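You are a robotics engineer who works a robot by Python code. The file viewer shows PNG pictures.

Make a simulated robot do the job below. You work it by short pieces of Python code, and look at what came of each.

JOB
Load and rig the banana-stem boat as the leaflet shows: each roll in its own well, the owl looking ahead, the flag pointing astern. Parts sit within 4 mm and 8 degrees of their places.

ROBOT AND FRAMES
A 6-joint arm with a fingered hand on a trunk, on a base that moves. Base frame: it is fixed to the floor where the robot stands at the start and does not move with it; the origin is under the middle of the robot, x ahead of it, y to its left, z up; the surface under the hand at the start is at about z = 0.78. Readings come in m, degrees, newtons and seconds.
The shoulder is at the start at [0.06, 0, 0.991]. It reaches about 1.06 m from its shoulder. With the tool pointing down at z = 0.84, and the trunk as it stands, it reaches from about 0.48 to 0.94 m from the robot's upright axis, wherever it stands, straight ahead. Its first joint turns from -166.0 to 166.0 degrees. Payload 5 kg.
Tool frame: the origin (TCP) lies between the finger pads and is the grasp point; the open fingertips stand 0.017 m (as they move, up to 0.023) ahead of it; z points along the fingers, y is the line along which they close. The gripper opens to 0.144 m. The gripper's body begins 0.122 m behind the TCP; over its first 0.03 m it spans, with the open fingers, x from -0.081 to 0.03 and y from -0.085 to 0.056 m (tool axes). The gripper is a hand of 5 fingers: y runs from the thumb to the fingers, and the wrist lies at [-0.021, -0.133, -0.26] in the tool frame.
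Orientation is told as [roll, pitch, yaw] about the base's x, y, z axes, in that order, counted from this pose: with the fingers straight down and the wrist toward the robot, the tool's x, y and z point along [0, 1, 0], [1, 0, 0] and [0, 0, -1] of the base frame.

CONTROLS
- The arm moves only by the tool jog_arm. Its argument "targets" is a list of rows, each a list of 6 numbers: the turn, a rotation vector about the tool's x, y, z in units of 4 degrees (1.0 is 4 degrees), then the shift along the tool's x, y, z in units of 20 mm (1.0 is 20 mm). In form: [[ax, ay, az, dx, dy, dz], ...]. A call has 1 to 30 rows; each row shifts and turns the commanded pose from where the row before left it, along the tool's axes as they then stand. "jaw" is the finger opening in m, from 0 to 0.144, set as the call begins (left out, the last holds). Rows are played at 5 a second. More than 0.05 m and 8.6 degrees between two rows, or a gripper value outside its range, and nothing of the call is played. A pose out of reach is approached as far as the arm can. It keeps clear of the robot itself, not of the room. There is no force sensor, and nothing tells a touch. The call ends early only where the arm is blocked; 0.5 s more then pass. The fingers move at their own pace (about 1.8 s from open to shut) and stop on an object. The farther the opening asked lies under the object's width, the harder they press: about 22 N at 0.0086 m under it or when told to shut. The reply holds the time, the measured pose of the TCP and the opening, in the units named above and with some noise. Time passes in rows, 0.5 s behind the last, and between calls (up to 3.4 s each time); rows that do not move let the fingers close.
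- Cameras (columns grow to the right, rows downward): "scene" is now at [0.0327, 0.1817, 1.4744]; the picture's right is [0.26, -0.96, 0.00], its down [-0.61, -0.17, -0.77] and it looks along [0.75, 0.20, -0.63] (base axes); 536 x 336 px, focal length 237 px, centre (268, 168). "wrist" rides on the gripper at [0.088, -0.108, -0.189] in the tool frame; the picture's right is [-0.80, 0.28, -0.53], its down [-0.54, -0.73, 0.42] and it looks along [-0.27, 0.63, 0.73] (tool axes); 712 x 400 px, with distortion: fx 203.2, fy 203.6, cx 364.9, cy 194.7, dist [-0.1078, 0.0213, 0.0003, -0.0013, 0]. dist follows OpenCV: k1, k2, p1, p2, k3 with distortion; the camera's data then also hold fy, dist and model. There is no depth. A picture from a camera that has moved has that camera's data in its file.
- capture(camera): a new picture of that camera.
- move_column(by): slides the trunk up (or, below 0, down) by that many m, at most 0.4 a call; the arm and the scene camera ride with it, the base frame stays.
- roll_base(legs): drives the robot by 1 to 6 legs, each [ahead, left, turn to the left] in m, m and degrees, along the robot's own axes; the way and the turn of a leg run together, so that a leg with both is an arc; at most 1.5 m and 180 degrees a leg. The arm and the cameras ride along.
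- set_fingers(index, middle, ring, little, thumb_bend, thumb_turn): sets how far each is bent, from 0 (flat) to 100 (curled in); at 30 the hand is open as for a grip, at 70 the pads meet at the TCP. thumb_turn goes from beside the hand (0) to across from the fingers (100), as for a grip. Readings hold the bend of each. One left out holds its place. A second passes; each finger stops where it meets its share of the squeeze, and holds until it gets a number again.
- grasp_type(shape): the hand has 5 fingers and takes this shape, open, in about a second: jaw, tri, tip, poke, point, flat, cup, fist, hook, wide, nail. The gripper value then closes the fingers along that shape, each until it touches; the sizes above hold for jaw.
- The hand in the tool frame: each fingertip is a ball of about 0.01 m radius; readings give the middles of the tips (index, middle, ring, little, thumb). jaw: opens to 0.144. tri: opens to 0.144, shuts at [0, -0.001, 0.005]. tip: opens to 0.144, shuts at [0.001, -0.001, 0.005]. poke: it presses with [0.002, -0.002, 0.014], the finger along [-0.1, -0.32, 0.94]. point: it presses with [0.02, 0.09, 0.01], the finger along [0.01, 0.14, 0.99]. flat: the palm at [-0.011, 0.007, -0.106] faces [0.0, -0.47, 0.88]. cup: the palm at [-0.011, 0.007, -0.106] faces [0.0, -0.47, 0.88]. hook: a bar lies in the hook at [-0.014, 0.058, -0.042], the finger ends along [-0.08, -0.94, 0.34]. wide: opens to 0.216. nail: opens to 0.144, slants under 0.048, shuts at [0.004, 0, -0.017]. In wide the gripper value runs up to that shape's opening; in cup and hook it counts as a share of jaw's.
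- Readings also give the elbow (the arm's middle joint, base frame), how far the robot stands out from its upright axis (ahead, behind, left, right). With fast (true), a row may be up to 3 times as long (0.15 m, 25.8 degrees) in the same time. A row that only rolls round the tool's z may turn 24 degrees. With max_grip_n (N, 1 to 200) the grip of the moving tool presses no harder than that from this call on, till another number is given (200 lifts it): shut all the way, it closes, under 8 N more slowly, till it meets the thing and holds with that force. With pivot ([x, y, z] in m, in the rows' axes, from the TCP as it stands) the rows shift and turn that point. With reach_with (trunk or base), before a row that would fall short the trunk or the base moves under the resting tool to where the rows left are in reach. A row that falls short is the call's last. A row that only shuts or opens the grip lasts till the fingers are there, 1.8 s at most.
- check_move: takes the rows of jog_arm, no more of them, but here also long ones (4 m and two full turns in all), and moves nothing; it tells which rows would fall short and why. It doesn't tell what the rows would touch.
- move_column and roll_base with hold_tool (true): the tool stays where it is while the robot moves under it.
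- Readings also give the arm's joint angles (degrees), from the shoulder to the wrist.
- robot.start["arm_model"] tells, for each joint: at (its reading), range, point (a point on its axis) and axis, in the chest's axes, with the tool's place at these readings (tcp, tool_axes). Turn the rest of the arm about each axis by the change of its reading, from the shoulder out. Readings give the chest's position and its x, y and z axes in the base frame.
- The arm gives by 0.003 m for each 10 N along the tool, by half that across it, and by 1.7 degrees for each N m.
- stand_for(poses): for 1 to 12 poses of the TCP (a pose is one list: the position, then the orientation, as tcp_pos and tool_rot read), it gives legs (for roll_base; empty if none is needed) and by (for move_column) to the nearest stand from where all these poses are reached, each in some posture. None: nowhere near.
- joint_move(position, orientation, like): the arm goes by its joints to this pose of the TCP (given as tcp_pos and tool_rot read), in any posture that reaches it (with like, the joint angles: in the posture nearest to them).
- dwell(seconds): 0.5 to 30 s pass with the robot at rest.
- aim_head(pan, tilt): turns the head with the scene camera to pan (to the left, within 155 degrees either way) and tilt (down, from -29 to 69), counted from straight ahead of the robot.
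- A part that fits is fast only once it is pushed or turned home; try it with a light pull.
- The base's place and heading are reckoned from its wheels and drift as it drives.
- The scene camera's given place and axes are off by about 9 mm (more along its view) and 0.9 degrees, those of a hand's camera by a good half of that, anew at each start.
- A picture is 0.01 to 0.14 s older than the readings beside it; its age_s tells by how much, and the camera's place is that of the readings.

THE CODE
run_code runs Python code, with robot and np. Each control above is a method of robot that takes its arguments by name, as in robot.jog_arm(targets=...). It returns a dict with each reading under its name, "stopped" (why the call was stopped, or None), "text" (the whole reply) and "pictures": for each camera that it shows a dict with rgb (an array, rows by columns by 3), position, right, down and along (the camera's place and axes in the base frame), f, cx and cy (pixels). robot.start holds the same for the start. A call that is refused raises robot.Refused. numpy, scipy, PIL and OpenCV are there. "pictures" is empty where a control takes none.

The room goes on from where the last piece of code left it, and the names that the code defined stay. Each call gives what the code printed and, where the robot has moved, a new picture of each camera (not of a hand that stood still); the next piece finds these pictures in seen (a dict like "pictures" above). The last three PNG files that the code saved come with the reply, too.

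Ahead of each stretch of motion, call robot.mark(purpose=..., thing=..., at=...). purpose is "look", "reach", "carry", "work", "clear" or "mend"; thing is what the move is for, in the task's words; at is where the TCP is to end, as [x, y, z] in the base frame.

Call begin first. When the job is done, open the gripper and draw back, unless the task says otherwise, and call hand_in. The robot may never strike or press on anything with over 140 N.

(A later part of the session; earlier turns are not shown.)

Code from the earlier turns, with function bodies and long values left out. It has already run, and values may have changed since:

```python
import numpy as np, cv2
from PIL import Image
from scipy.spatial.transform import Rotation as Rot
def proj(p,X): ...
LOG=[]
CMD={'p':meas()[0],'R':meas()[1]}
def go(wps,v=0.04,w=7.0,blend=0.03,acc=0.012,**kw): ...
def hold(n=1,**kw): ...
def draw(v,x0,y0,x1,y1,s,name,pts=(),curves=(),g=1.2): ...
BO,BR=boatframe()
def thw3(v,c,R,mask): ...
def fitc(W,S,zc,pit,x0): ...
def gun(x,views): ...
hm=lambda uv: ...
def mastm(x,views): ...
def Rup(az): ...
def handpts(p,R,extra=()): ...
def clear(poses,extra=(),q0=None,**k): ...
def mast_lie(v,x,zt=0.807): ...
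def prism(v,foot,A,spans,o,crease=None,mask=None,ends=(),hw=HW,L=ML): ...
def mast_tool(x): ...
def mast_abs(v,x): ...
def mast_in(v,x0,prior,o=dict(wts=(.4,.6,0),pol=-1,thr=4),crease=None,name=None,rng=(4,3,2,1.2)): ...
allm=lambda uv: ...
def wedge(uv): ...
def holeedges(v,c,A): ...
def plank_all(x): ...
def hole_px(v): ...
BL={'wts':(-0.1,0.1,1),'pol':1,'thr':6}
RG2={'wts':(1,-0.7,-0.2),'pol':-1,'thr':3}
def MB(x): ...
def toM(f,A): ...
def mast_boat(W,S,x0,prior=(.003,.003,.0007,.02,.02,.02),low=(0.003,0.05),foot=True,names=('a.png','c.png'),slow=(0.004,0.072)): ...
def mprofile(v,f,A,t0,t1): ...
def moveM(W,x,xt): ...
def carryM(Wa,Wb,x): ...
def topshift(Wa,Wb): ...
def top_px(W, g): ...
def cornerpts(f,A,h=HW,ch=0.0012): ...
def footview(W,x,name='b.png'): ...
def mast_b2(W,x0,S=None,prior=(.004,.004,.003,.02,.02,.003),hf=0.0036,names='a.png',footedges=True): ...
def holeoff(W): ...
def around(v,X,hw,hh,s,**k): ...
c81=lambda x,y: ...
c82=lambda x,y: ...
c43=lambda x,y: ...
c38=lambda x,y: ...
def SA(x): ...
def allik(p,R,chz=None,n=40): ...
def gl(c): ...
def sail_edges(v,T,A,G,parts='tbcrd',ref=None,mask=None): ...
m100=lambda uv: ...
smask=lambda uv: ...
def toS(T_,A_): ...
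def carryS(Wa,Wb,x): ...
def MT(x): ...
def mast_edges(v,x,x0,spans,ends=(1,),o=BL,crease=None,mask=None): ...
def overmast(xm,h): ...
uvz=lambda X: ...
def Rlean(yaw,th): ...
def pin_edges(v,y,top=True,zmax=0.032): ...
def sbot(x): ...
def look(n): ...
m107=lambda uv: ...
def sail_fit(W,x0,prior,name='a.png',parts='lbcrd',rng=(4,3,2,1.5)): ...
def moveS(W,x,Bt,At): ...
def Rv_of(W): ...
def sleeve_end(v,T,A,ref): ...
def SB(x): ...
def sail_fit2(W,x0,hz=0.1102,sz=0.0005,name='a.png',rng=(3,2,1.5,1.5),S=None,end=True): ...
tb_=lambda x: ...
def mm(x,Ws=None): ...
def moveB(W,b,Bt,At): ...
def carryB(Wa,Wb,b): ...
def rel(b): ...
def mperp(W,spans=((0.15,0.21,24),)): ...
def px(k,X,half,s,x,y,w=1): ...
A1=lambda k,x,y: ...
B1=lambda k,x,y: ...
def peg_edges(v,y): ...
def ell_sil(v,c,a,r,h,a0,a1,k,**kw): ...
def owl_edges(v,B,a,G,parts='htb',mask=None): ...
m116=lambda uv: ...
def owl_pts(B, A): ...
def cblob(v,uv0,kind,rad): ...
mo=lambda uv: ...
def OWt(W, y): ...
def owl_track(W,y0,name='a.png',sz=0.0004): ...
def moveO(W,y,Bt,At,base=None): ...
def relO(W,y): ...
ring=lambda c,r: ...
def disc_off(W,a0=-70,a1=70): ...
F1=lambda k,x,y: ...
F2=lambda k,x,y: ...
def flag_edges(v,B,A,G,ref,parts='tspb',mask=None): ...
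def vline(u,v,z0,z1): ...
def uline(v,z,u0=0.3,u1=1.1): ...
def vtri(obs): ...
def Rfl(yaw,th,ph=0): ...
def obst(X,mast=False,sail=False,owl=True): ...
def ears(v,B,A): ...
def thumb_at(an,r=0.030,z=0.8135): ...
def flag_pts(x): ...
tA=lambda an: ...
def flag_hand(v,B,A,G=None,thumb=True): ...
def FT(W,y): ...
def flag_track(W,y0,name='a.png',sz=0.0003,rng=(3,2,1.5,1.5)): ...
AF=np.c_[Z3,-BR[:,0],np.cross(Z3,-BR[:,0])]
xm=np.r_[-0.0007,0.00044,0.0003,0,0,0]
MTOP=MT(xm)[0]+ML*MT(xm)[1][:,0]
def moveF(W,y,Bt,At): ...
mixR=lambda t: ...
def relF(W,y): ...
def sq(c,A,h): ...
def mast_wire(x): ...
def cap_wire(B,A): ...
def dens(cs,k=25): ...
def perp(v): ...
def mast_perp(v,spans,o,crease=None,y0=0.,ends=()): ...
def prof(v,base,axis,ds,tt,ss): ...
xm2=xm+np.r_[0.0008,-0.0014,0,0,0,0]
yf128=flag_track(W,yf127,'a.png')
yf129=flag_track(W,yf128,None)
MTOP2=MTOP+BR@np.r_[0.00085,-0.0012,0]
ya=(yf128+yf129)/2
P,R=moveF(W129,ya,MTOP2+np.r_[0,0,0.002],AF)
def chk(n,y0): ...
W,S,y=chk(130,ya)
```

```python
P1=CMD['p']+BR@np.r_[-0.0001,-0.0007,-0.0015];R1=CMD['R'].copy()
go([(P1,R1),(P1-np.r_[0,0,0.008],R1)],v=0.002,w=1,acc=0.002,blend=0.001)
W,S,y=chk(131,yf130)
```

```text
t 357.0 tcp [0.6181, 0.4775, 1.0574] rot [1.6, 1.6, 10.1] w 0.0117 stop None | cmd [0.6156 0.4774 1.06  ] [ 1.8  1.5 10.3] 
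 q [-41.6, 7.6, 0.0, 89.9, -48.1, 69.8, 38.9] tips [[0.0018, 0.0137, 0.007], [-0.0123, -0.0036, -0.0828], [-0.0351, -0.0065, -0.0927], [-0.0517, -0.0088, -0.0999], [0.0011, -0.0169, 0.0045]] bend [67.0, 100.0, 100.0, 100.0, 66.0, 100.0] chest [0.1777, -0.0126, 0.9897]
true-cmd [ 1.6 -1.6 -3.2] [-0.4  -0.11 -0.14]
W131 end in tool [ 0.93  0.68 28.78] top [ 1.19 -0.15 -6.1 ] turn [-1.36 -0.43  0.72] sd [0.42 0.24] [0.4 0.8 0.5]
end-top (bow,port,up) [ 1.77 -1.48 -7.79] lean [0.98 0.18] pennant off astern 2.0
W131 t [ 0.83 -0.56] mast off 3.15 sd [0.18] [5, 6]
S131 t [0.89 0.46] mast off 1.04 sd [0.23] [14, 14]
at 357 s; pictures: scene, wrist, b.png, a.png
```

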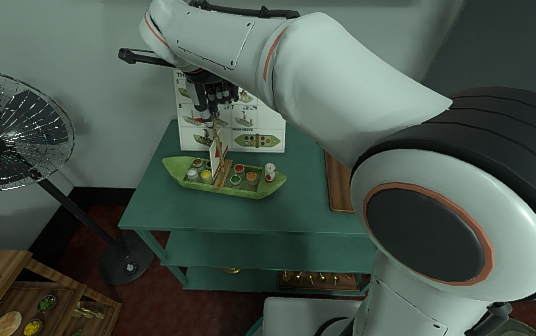

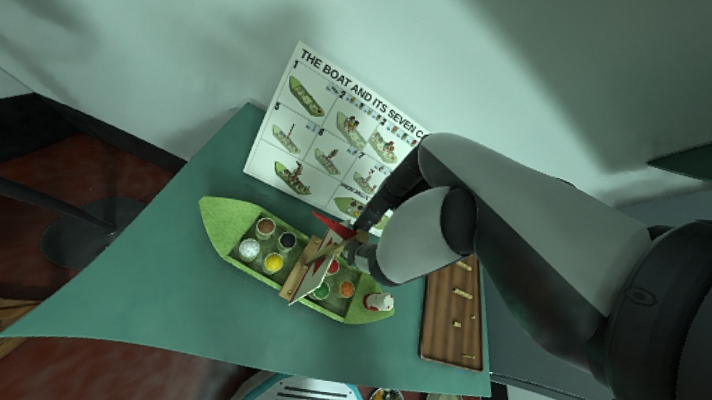

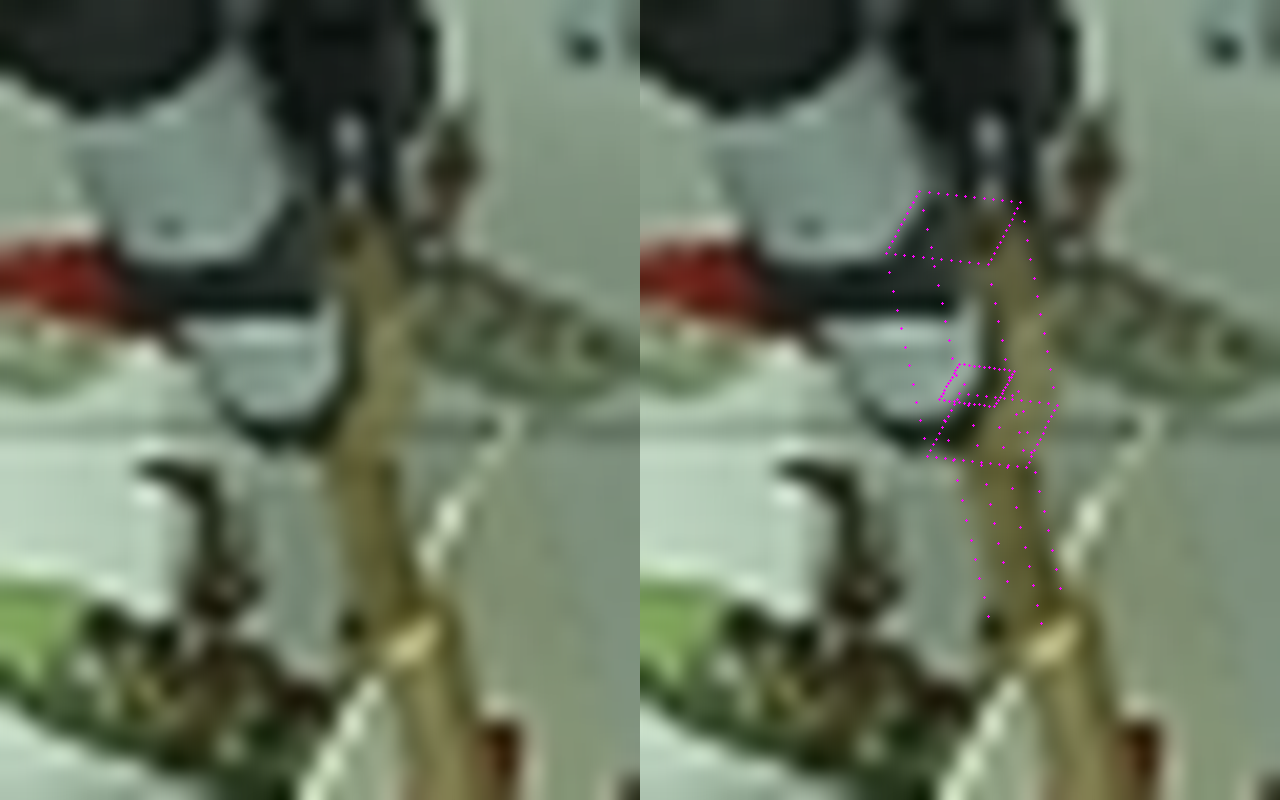

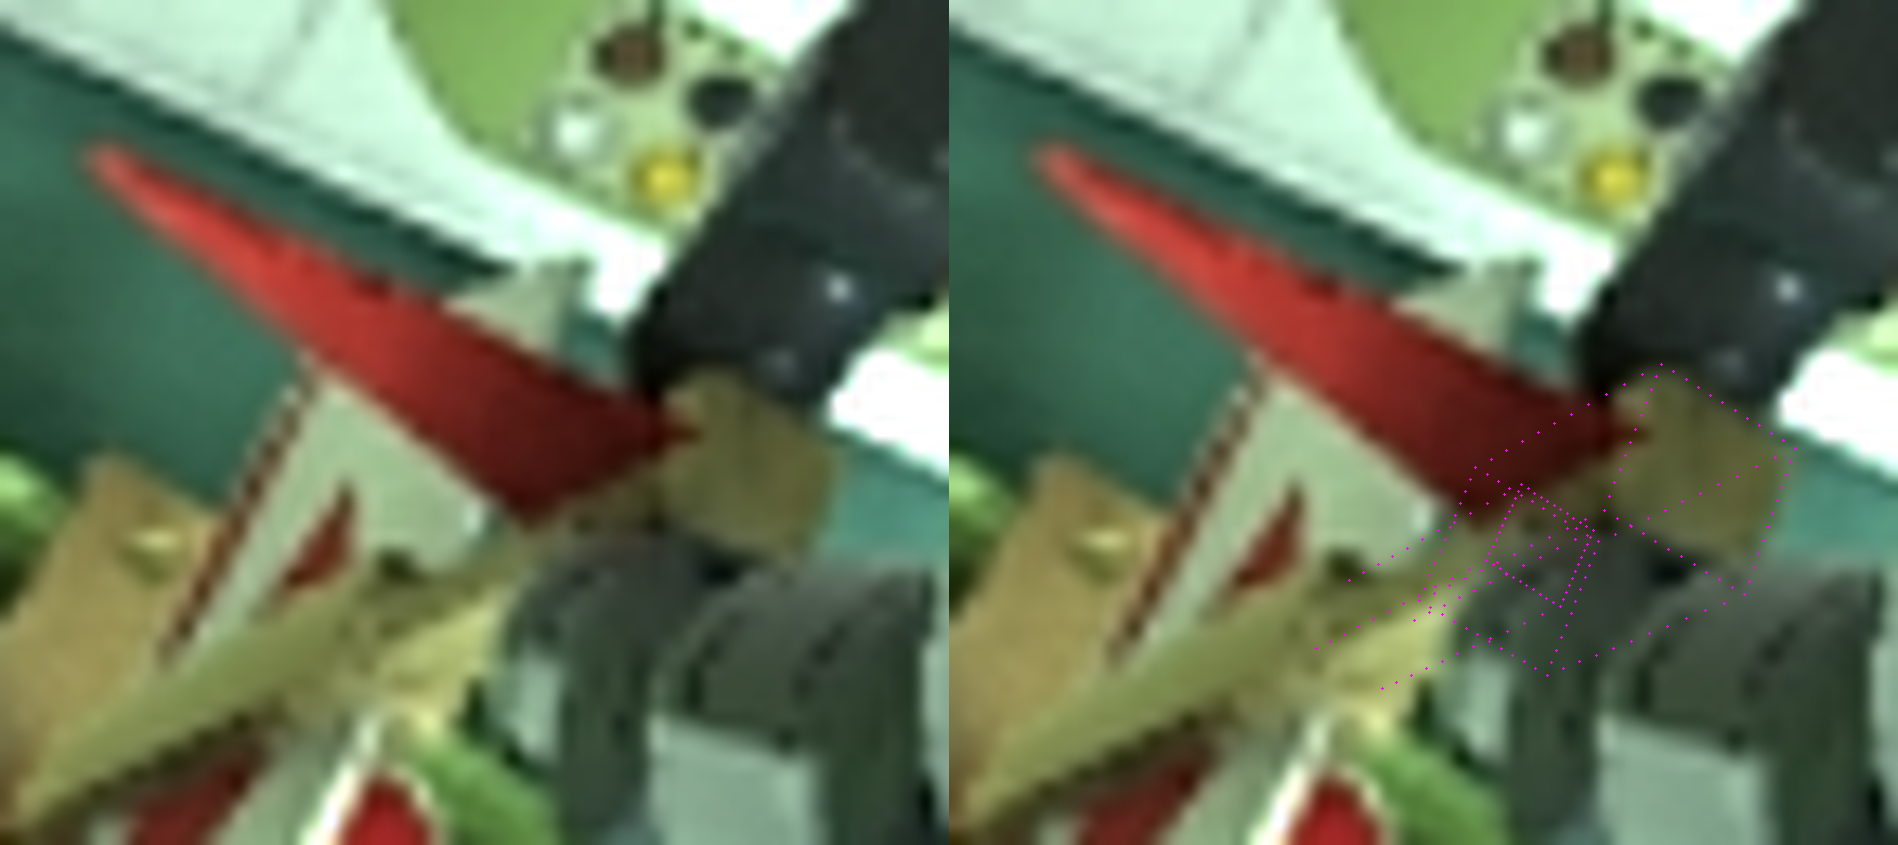

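```python
MPL=MTOP-BR@np.r_[xm[0],xm[1],0]
P,R=moveF(W131,yf131,MPL+BR@np.r_[0,-0.0003,-0.018],AF)
print((P-CMD['p'])*1e3,np.degrees(Rot.from_matrix(R@CMD['R'].T).as_rotvec()))
go([(P,R)],v=0.0025,w=0.7,acc=0.002)
W,S,y=chk(132,yf131)
```

```text
[  0.4076   1.6232 -10.1864] [-0.9537 -0.284  -2.0206]
t 358.2 tcp [0.618, 0.4797, 1.0487] rot [0.7, 1.1, 8.4] w 0.0117 stop None | cmd [0.616  0.479  1.0498] [0.8 1.4 8.3] 
 q [-42.6, 8.7, 0.0, 89.9, -50.5, 70.7, 41.9] tips [[0.0018, 0.0137, 0.007], [-0.0123, -0.0036, -0.0828], [-0.0351, -0.0065, -0.0927], [-0.0517, -0.0088, -0.0999], [0.0011, -0.0169, 0.0045]] bend [67.0, 100.0, 100.0, 100.0, 66.0, 100.0] chest [0.1776, -0.0126, 0.9897]
true-cmd [ 1.7 -0.3 -2.1] [-0.16 -0.34  0.14]
W132 end in tool [ 0.98  0.79 28.85] top [ 1.14 -0.15 -6.04] turn [-1.55 -0.25  0.71] sd [0.4  0.24] [0.4 0.8 0.4]
end-top (bow,port,up) [ -0.69  -0.33 -16.99] lean [ 0.39 -0.45] pennant off astern 0.3
W132 t [ 0.79 -0.61] mast off 1.5 sd [3.] [0, 0]
S132 t [0.89 0.46] mast off -0.06 sd [0.26] [14, 9]
at 358 s; pictures: scene, wrist, b.png, a.png
```

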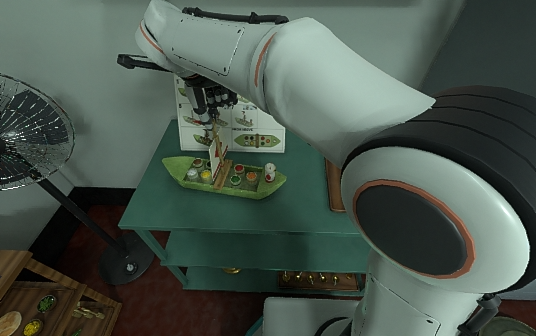

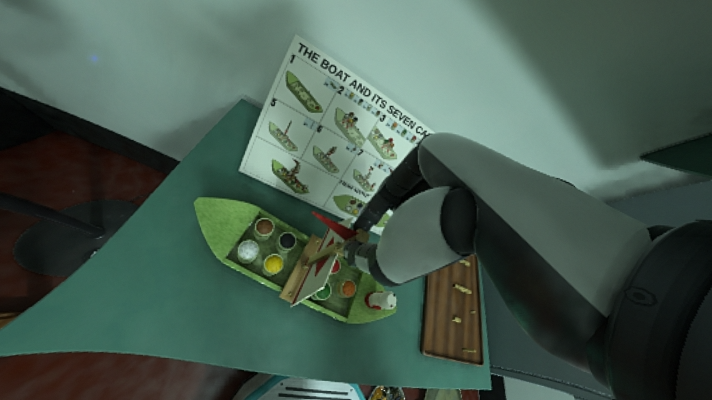

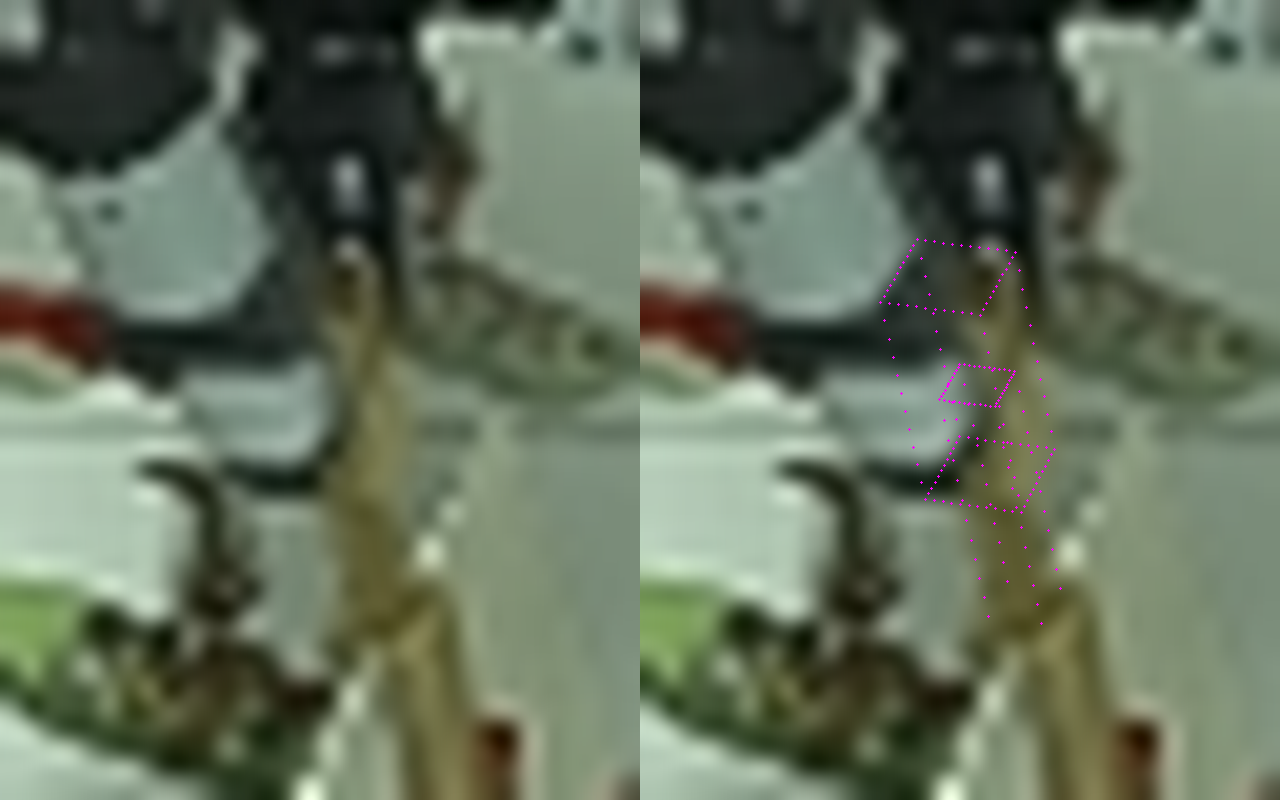

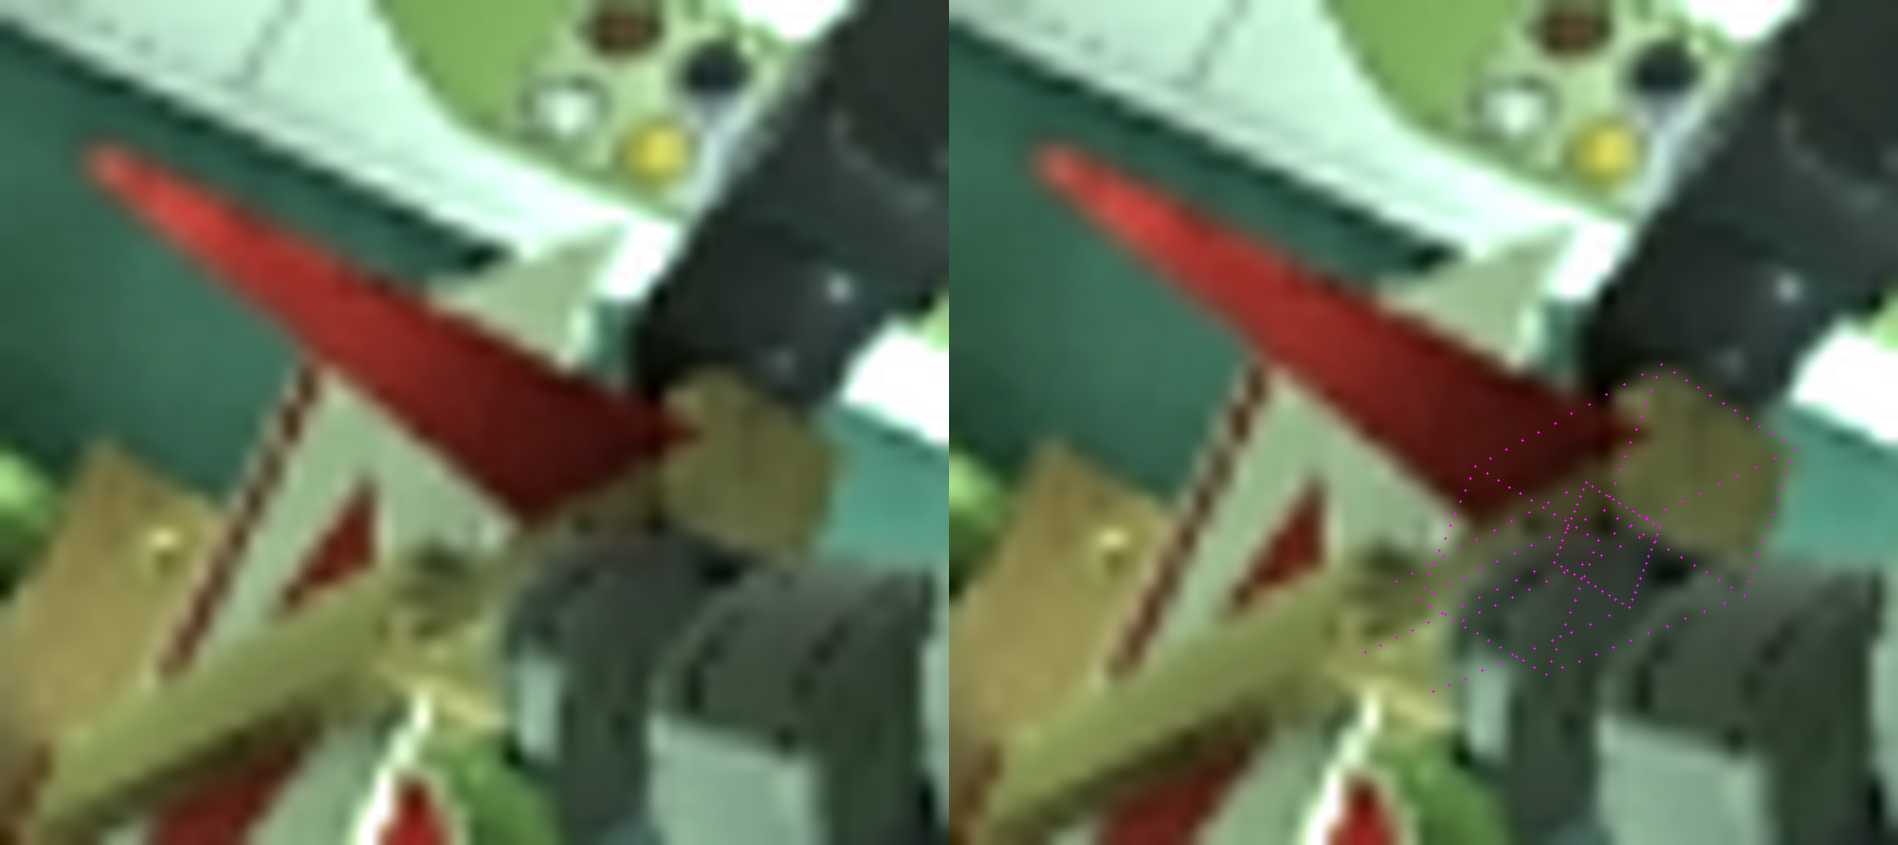

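```python
P=CMD['p']+BR@np.r_[0.0009,-0.0002,-0.003]
robot.mark(purpose='work',thing='flag',at=[round(float(a),4) for a in P])
go([(P,CMD['R'])],v=0.0015,w=0.7,acc=0.002)
W,S,y=chk(133,yf132)
```

```text
t 359.1 tcp [0.6181, 0.4782, 1.0464] rot [0.6, 1.0, 8.5] w 0.0117 stop None | cmd [0.616  0.4781 1.0468] [0.8 1.4 8.3] 
 q [-42.5, 8.5, 0.0, 90.5, -50.4, 70.0, 42.2] tips [[0.0018, 0.0137, 0.007], [-0.0123, -0.0036, -0.0828], [-0.0351, -0.0065, -0.0927], [-0.0517, -0.0088, -0.0999], [0.0011, -0.0169, 0.0045]] bend [67.0, 100.0, 100.0, 100.0, 66.0, 100.0] chest [0.1775, -0.0128, 0.9898]
true-cmd [ 2.1 -0.9 -1.1] [-0.1  -0.48  0.23]
W133 end in tool [ 0.44  1.09 28.83] top [ 1.25  0.   -6.04] turn [-1.8  -1.31  1.07] sd [0.41 0.24] [0.4 0.8 0.5]
end-top (bow,port,up) [  1.34   0.26 -19.  ] lean [-0.63 -0.86] pennant off astern 0.0
W133 t [ 0.8 -0.6] mast off 1.5 sd [3.] [0, 0]
S133 t [0.89 0.46] mast off 1.01 sd [0.36] [11, 14]
at 359 s; pictures: scene, wrist, b.png, a.png
```

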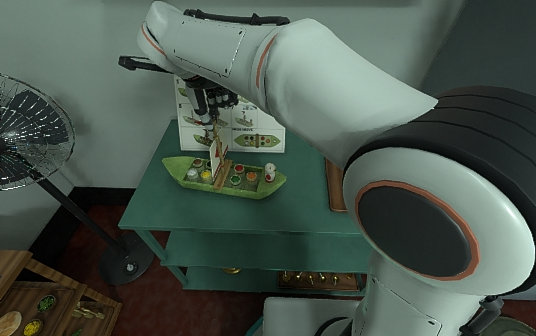

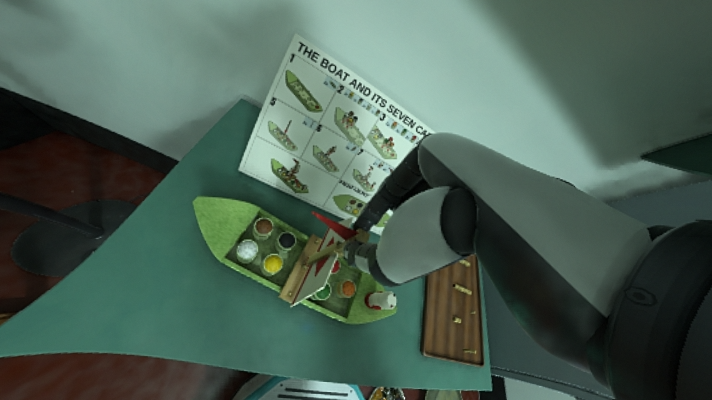

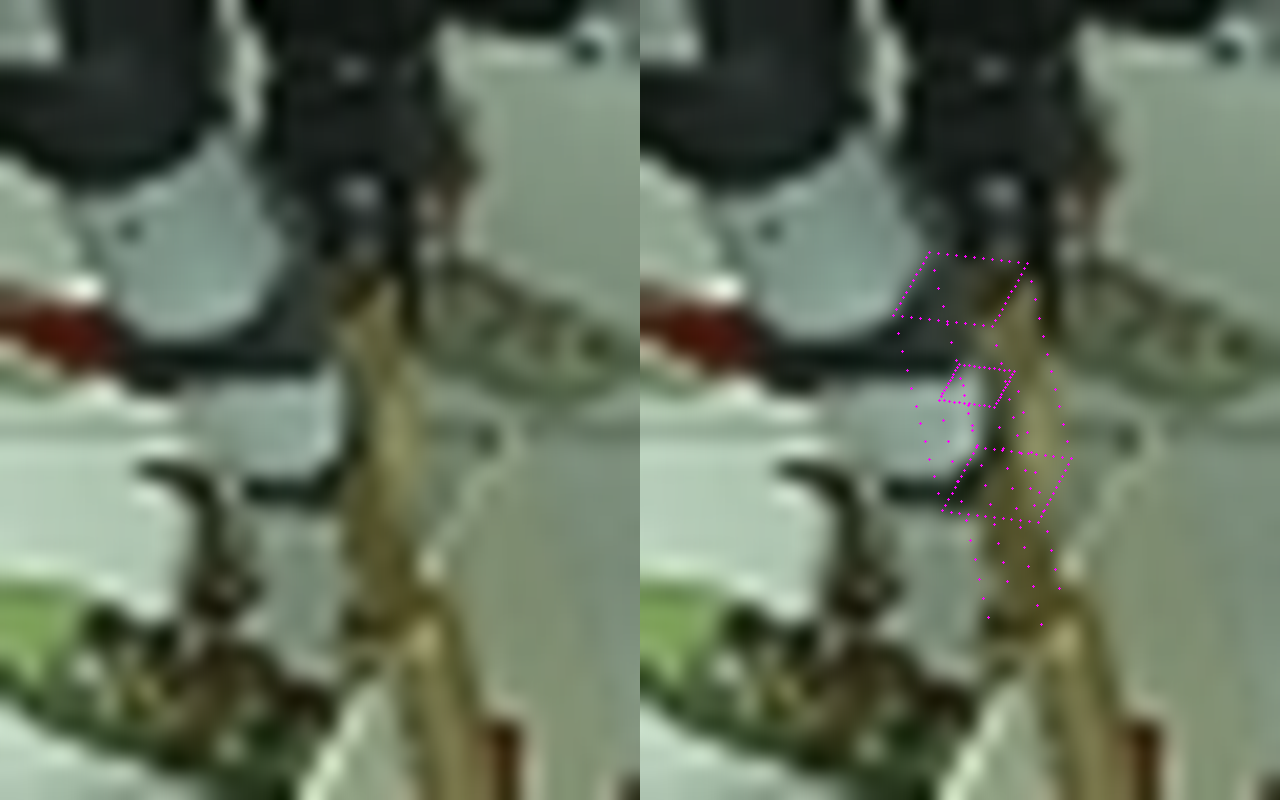

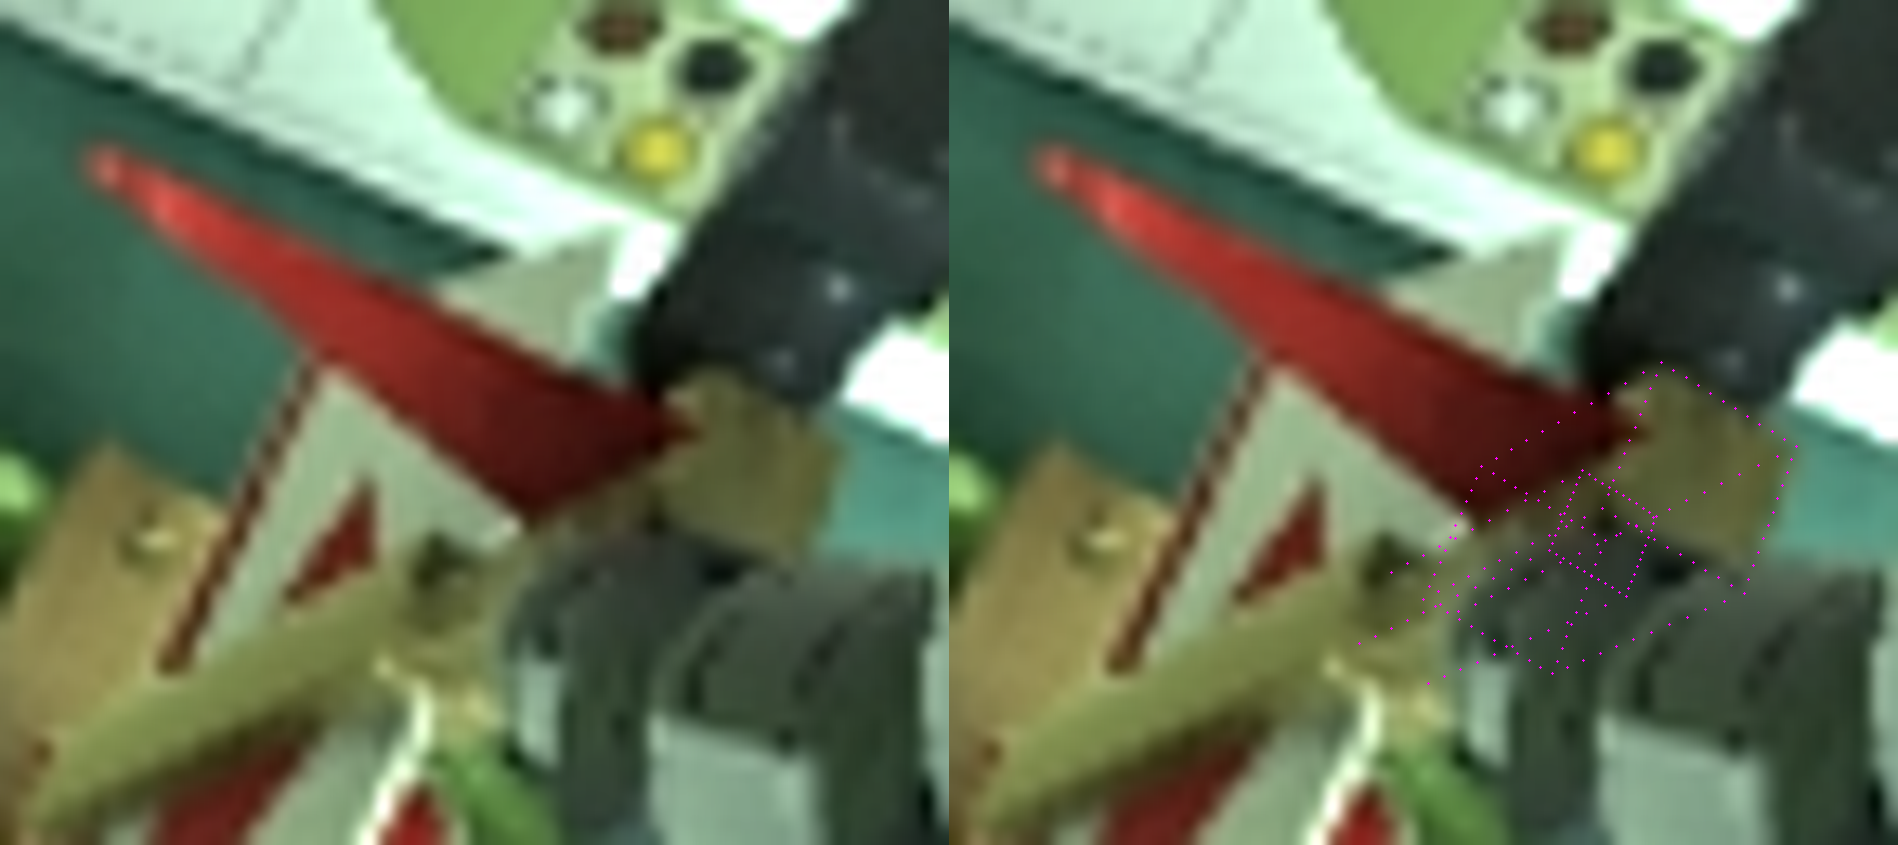

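```python
P=CMD['p']+BR@np.r_[-0.0002,-0.0005,-0.0025]
go([(P,CMD['R'])],v=0.0015,w=0.7,acc=0.002)
W,S,y=chk(134,yf133)
```

```text
t 359.7 tcp [0.6179, 0.4786, 1.0468] rot [0.9, 1.0, 8.5] w 0.0116 stop None | cmd [0.6154 0.4782 1.0443] [0.8 1.4 8.3] 
 q [-42.5, 8.6, 0.0, 90.5, -50.4, 69.8, 42.4] tips [[0.0018, 0.0137, 0.007], [-0.0123, -0.0036, -0.0828], [-0.0351, -0.0065, -0.0927], [-0.0517, -0.0088, -0.0999], [0.0011, -0.0169, 0.0045]] bend [67.0, 100.0, 100.0, 100.0, 66.0, 100.0] chest [0.1774, -0.0129, 0.9898]
true-cmd [ 2.8 -0.1  0.8] [-0.04 -0.58  0.24]
W134 end in tool [ 0.56  1.17 28.7 ] top [ 0.94  0.34 -6.18] turn [-1.37 -0.62  0.37] sd [0.41 0.25] [0.4 0.8 0.5]
end-top (bow,port,up) [  0.28   0.7  -19.47] lean [ 0.11 -0.53] pennant off astern 0.7
W134 t [ 0.8  -0.61] mast off 1.5 sd [3.] [0, 0]
S134 t [0.89 0.46] mast off 0.63 sd [0.3] [14, 11]
at 360 s; pictures: scene, wrist, b.png, a.png
```

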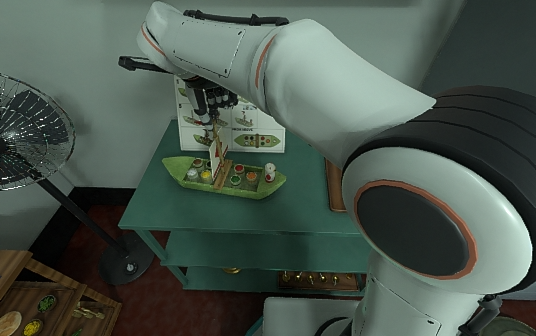

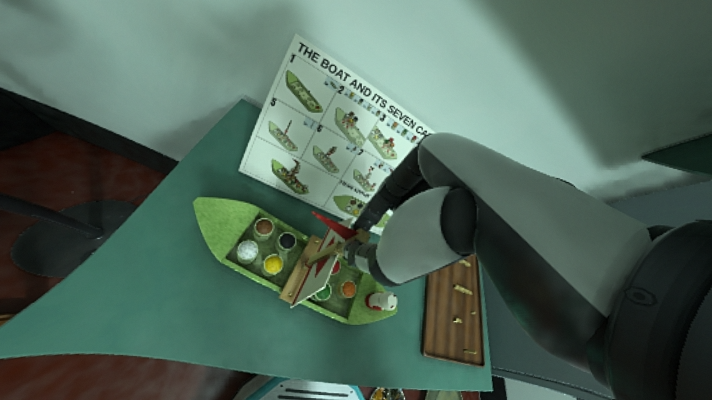

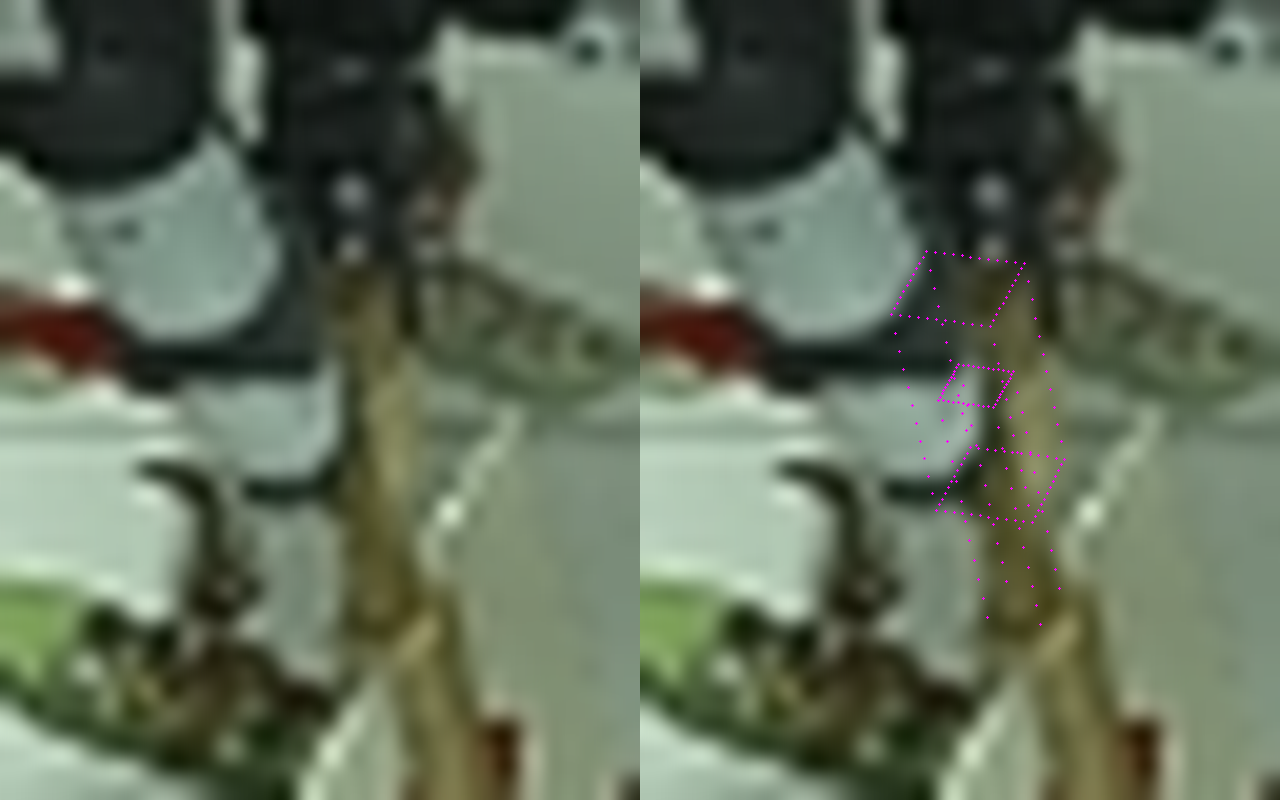

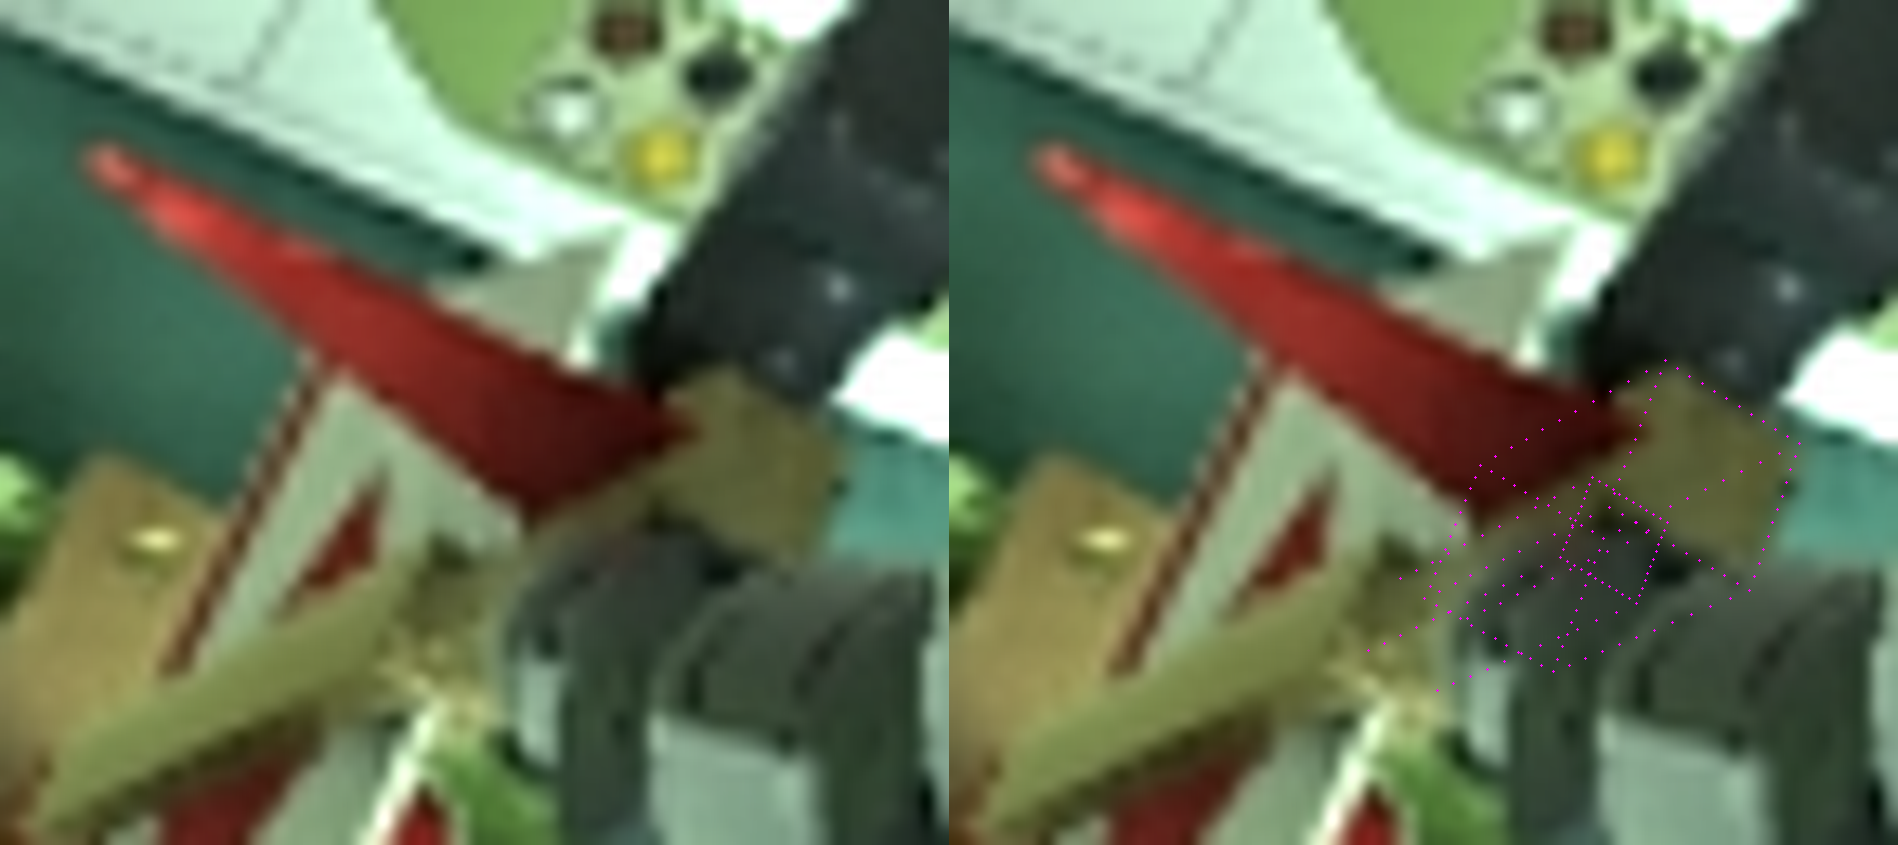

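```python
P=CMD['p']+BR@np.r_[0,0,0.003]
robot.mark(purpose='clear',thing='flag',at=[round(float(a),4) for a in P+np.r_[0,0,0.05]])
go([(P,CMD['R'])],v=0.0015,w=0.7,acc=0.002)
W,S,y=chk(135,yf134)
```

```text
t 360.4 tcp [0.6173, 0.4789, 1.0453] rot [0.8, 1.0, 8.5] w 0.0116 stop None | cmd [0.6154 0.4782 1.0473] [0.8 1.4 8.3] 
 q [-42.5, 8.4, 0.0, 90.6, -50.4, 70.1, 42.2] tips [[0.0018, 0.0137, 0.007], [-0.0123, -0.0036, -0.0828], [-0.0351, -0.0065, -0.0927], [-0.0517, -0.0088, -0.0999], [0.0011, -0.0169, 0.0045]] bend [67.0, 100.0, 100.0, 100.0, 66.0, 100.0] chest [0.1776, -0.0127, 0.9897]
true-cmd [ 1.7 -1.2 -1.9] [-0.08 -0.49  0.22]
W135 end in tool [ 0.72  0.83 28.73] top [ 1.14  0.11 -6.15] turn [-1.19 -0.68  0.67] sd [0.4  0.24] [0.4 0.8 0.5]
end-top (bow,port,up) [  1.09  -0.92 -19.19] lean [ 0.02 -0.26] pennant off astern 0.4
W135 t [ 0.8 -0.6] mast off 1.5 sd [3.] [0, 0]
S135 t [0.89 0.46] mast off 0.85 sd [0.29] [14, 14]
at 360 s; pictures: scene, wrist, b.png, a.png
```

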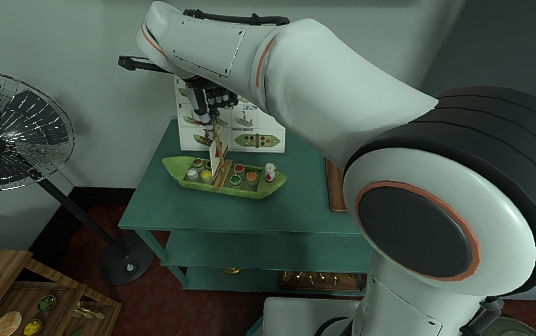

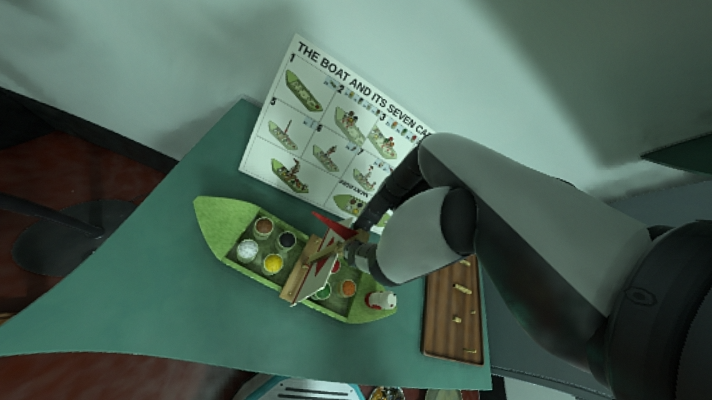

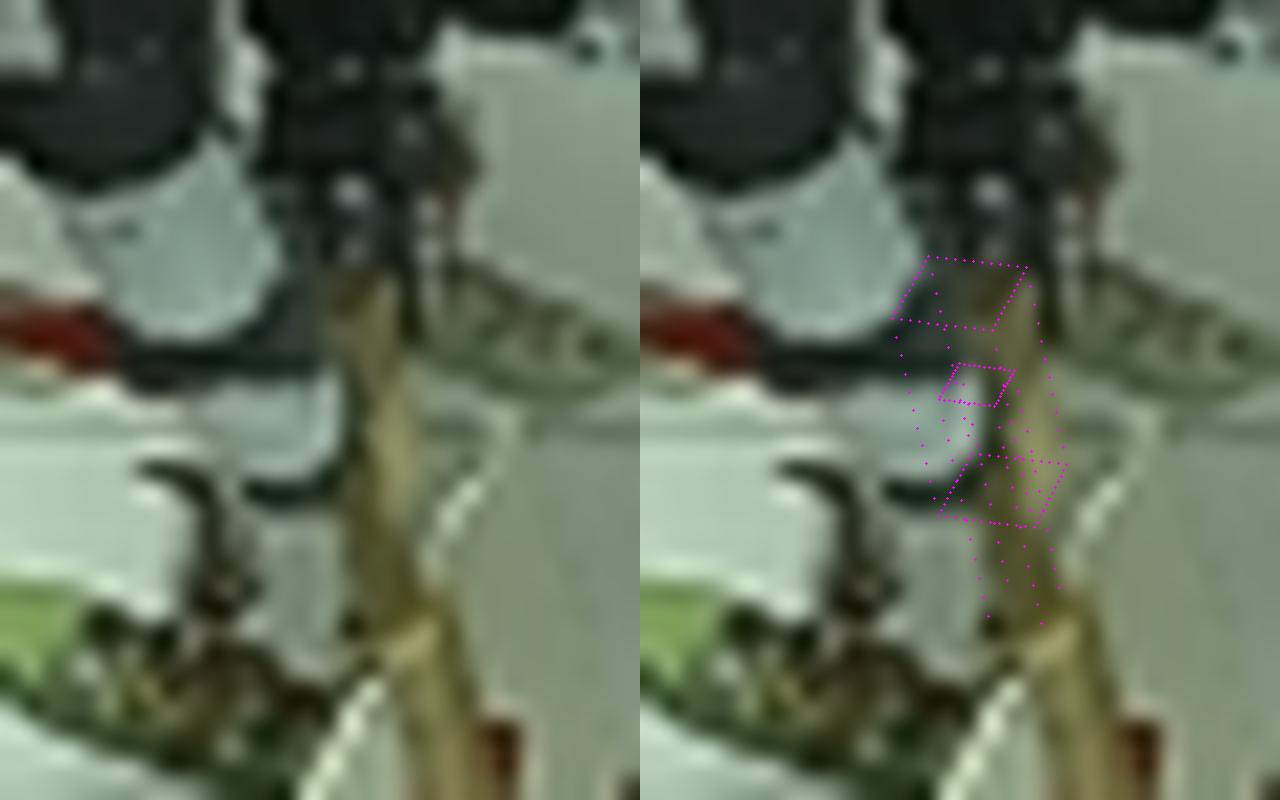

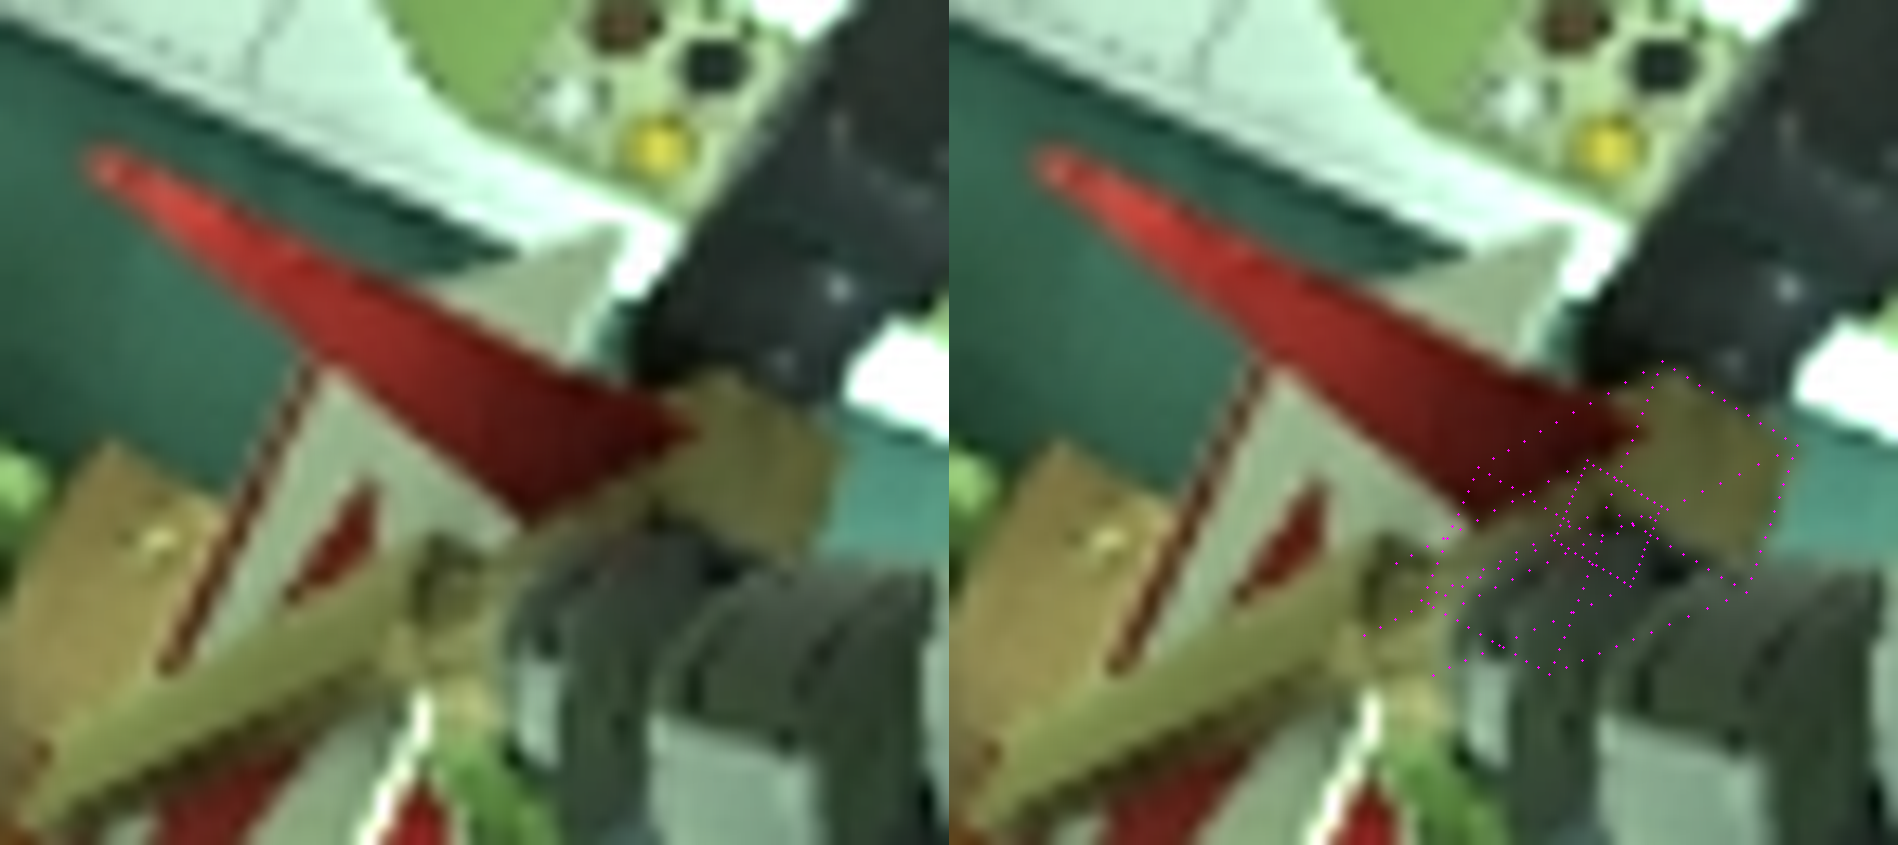

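```python
hold(3,jaw=0.036)
W,S,y=chk(136,yf135)
```

```text
t 362.4 tcp [0.6175, 0.4778, 1.0446] rot [0.7, 1.1, 8.4] w 0.0345 stop None | cmd [0.6154 0.4782 1.0473] [0.8 1.4 8.3] 
 q [-42.5, 8.5, 0.0, 90.7, -50.4, 70.1, 42.3] tips [[-0.0001, 0.0276, 0.0055], [-0.012, -0.0046, -0.0671], [-0.0342, -0.0098, -0.079], [-0.0523, -0.011, -0.0877], [0.0, -0.0289, 0.0036]] bend [59.0, 93.0, 95.0, 96.0, 60.0, 100.0] chest [0.1776, -0.0126, 0.9897]
true-cmd [ 1.7 -1.1 -2.8] [-0.16 -0.39  0.17]
Traceback (most recent call last):
  File "code246", line 7, in chk
    W,S=look(n);y=flag_track(W,y0,None);relF(W,y);globals()['yf%d'%n]=y
                  ~~~~~~~~~~^^^^^^^^^^^
  File "code234", line 10, in flag_track
    y=fit(m,y0,[.002,.001,sz,.04,.04,.1],iters=len(rng),rng=rng,verbose=False)
  File "code17", line 31, in fit
    s=least_squares(f,x,loss='cauchy',f_scale=1.5,x_scale=np.minimum(prior,0.003));x=s.x
  File "code17", line 30, in f
    return np.concatenate([(((proj(m['v'],m['P'])-e)*n).sum(1)[ok])/sig for m,(e,n,ok) in zip(model(z),E)]+[(z-x0)/np.array(prior)])
                              ~~~~~~~~~~~~~~~~~~~^~
ValueError: operands could not be broadcast together with shapes (7,2) (2,2)
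at 362 s; pictures: scene, wrist
```

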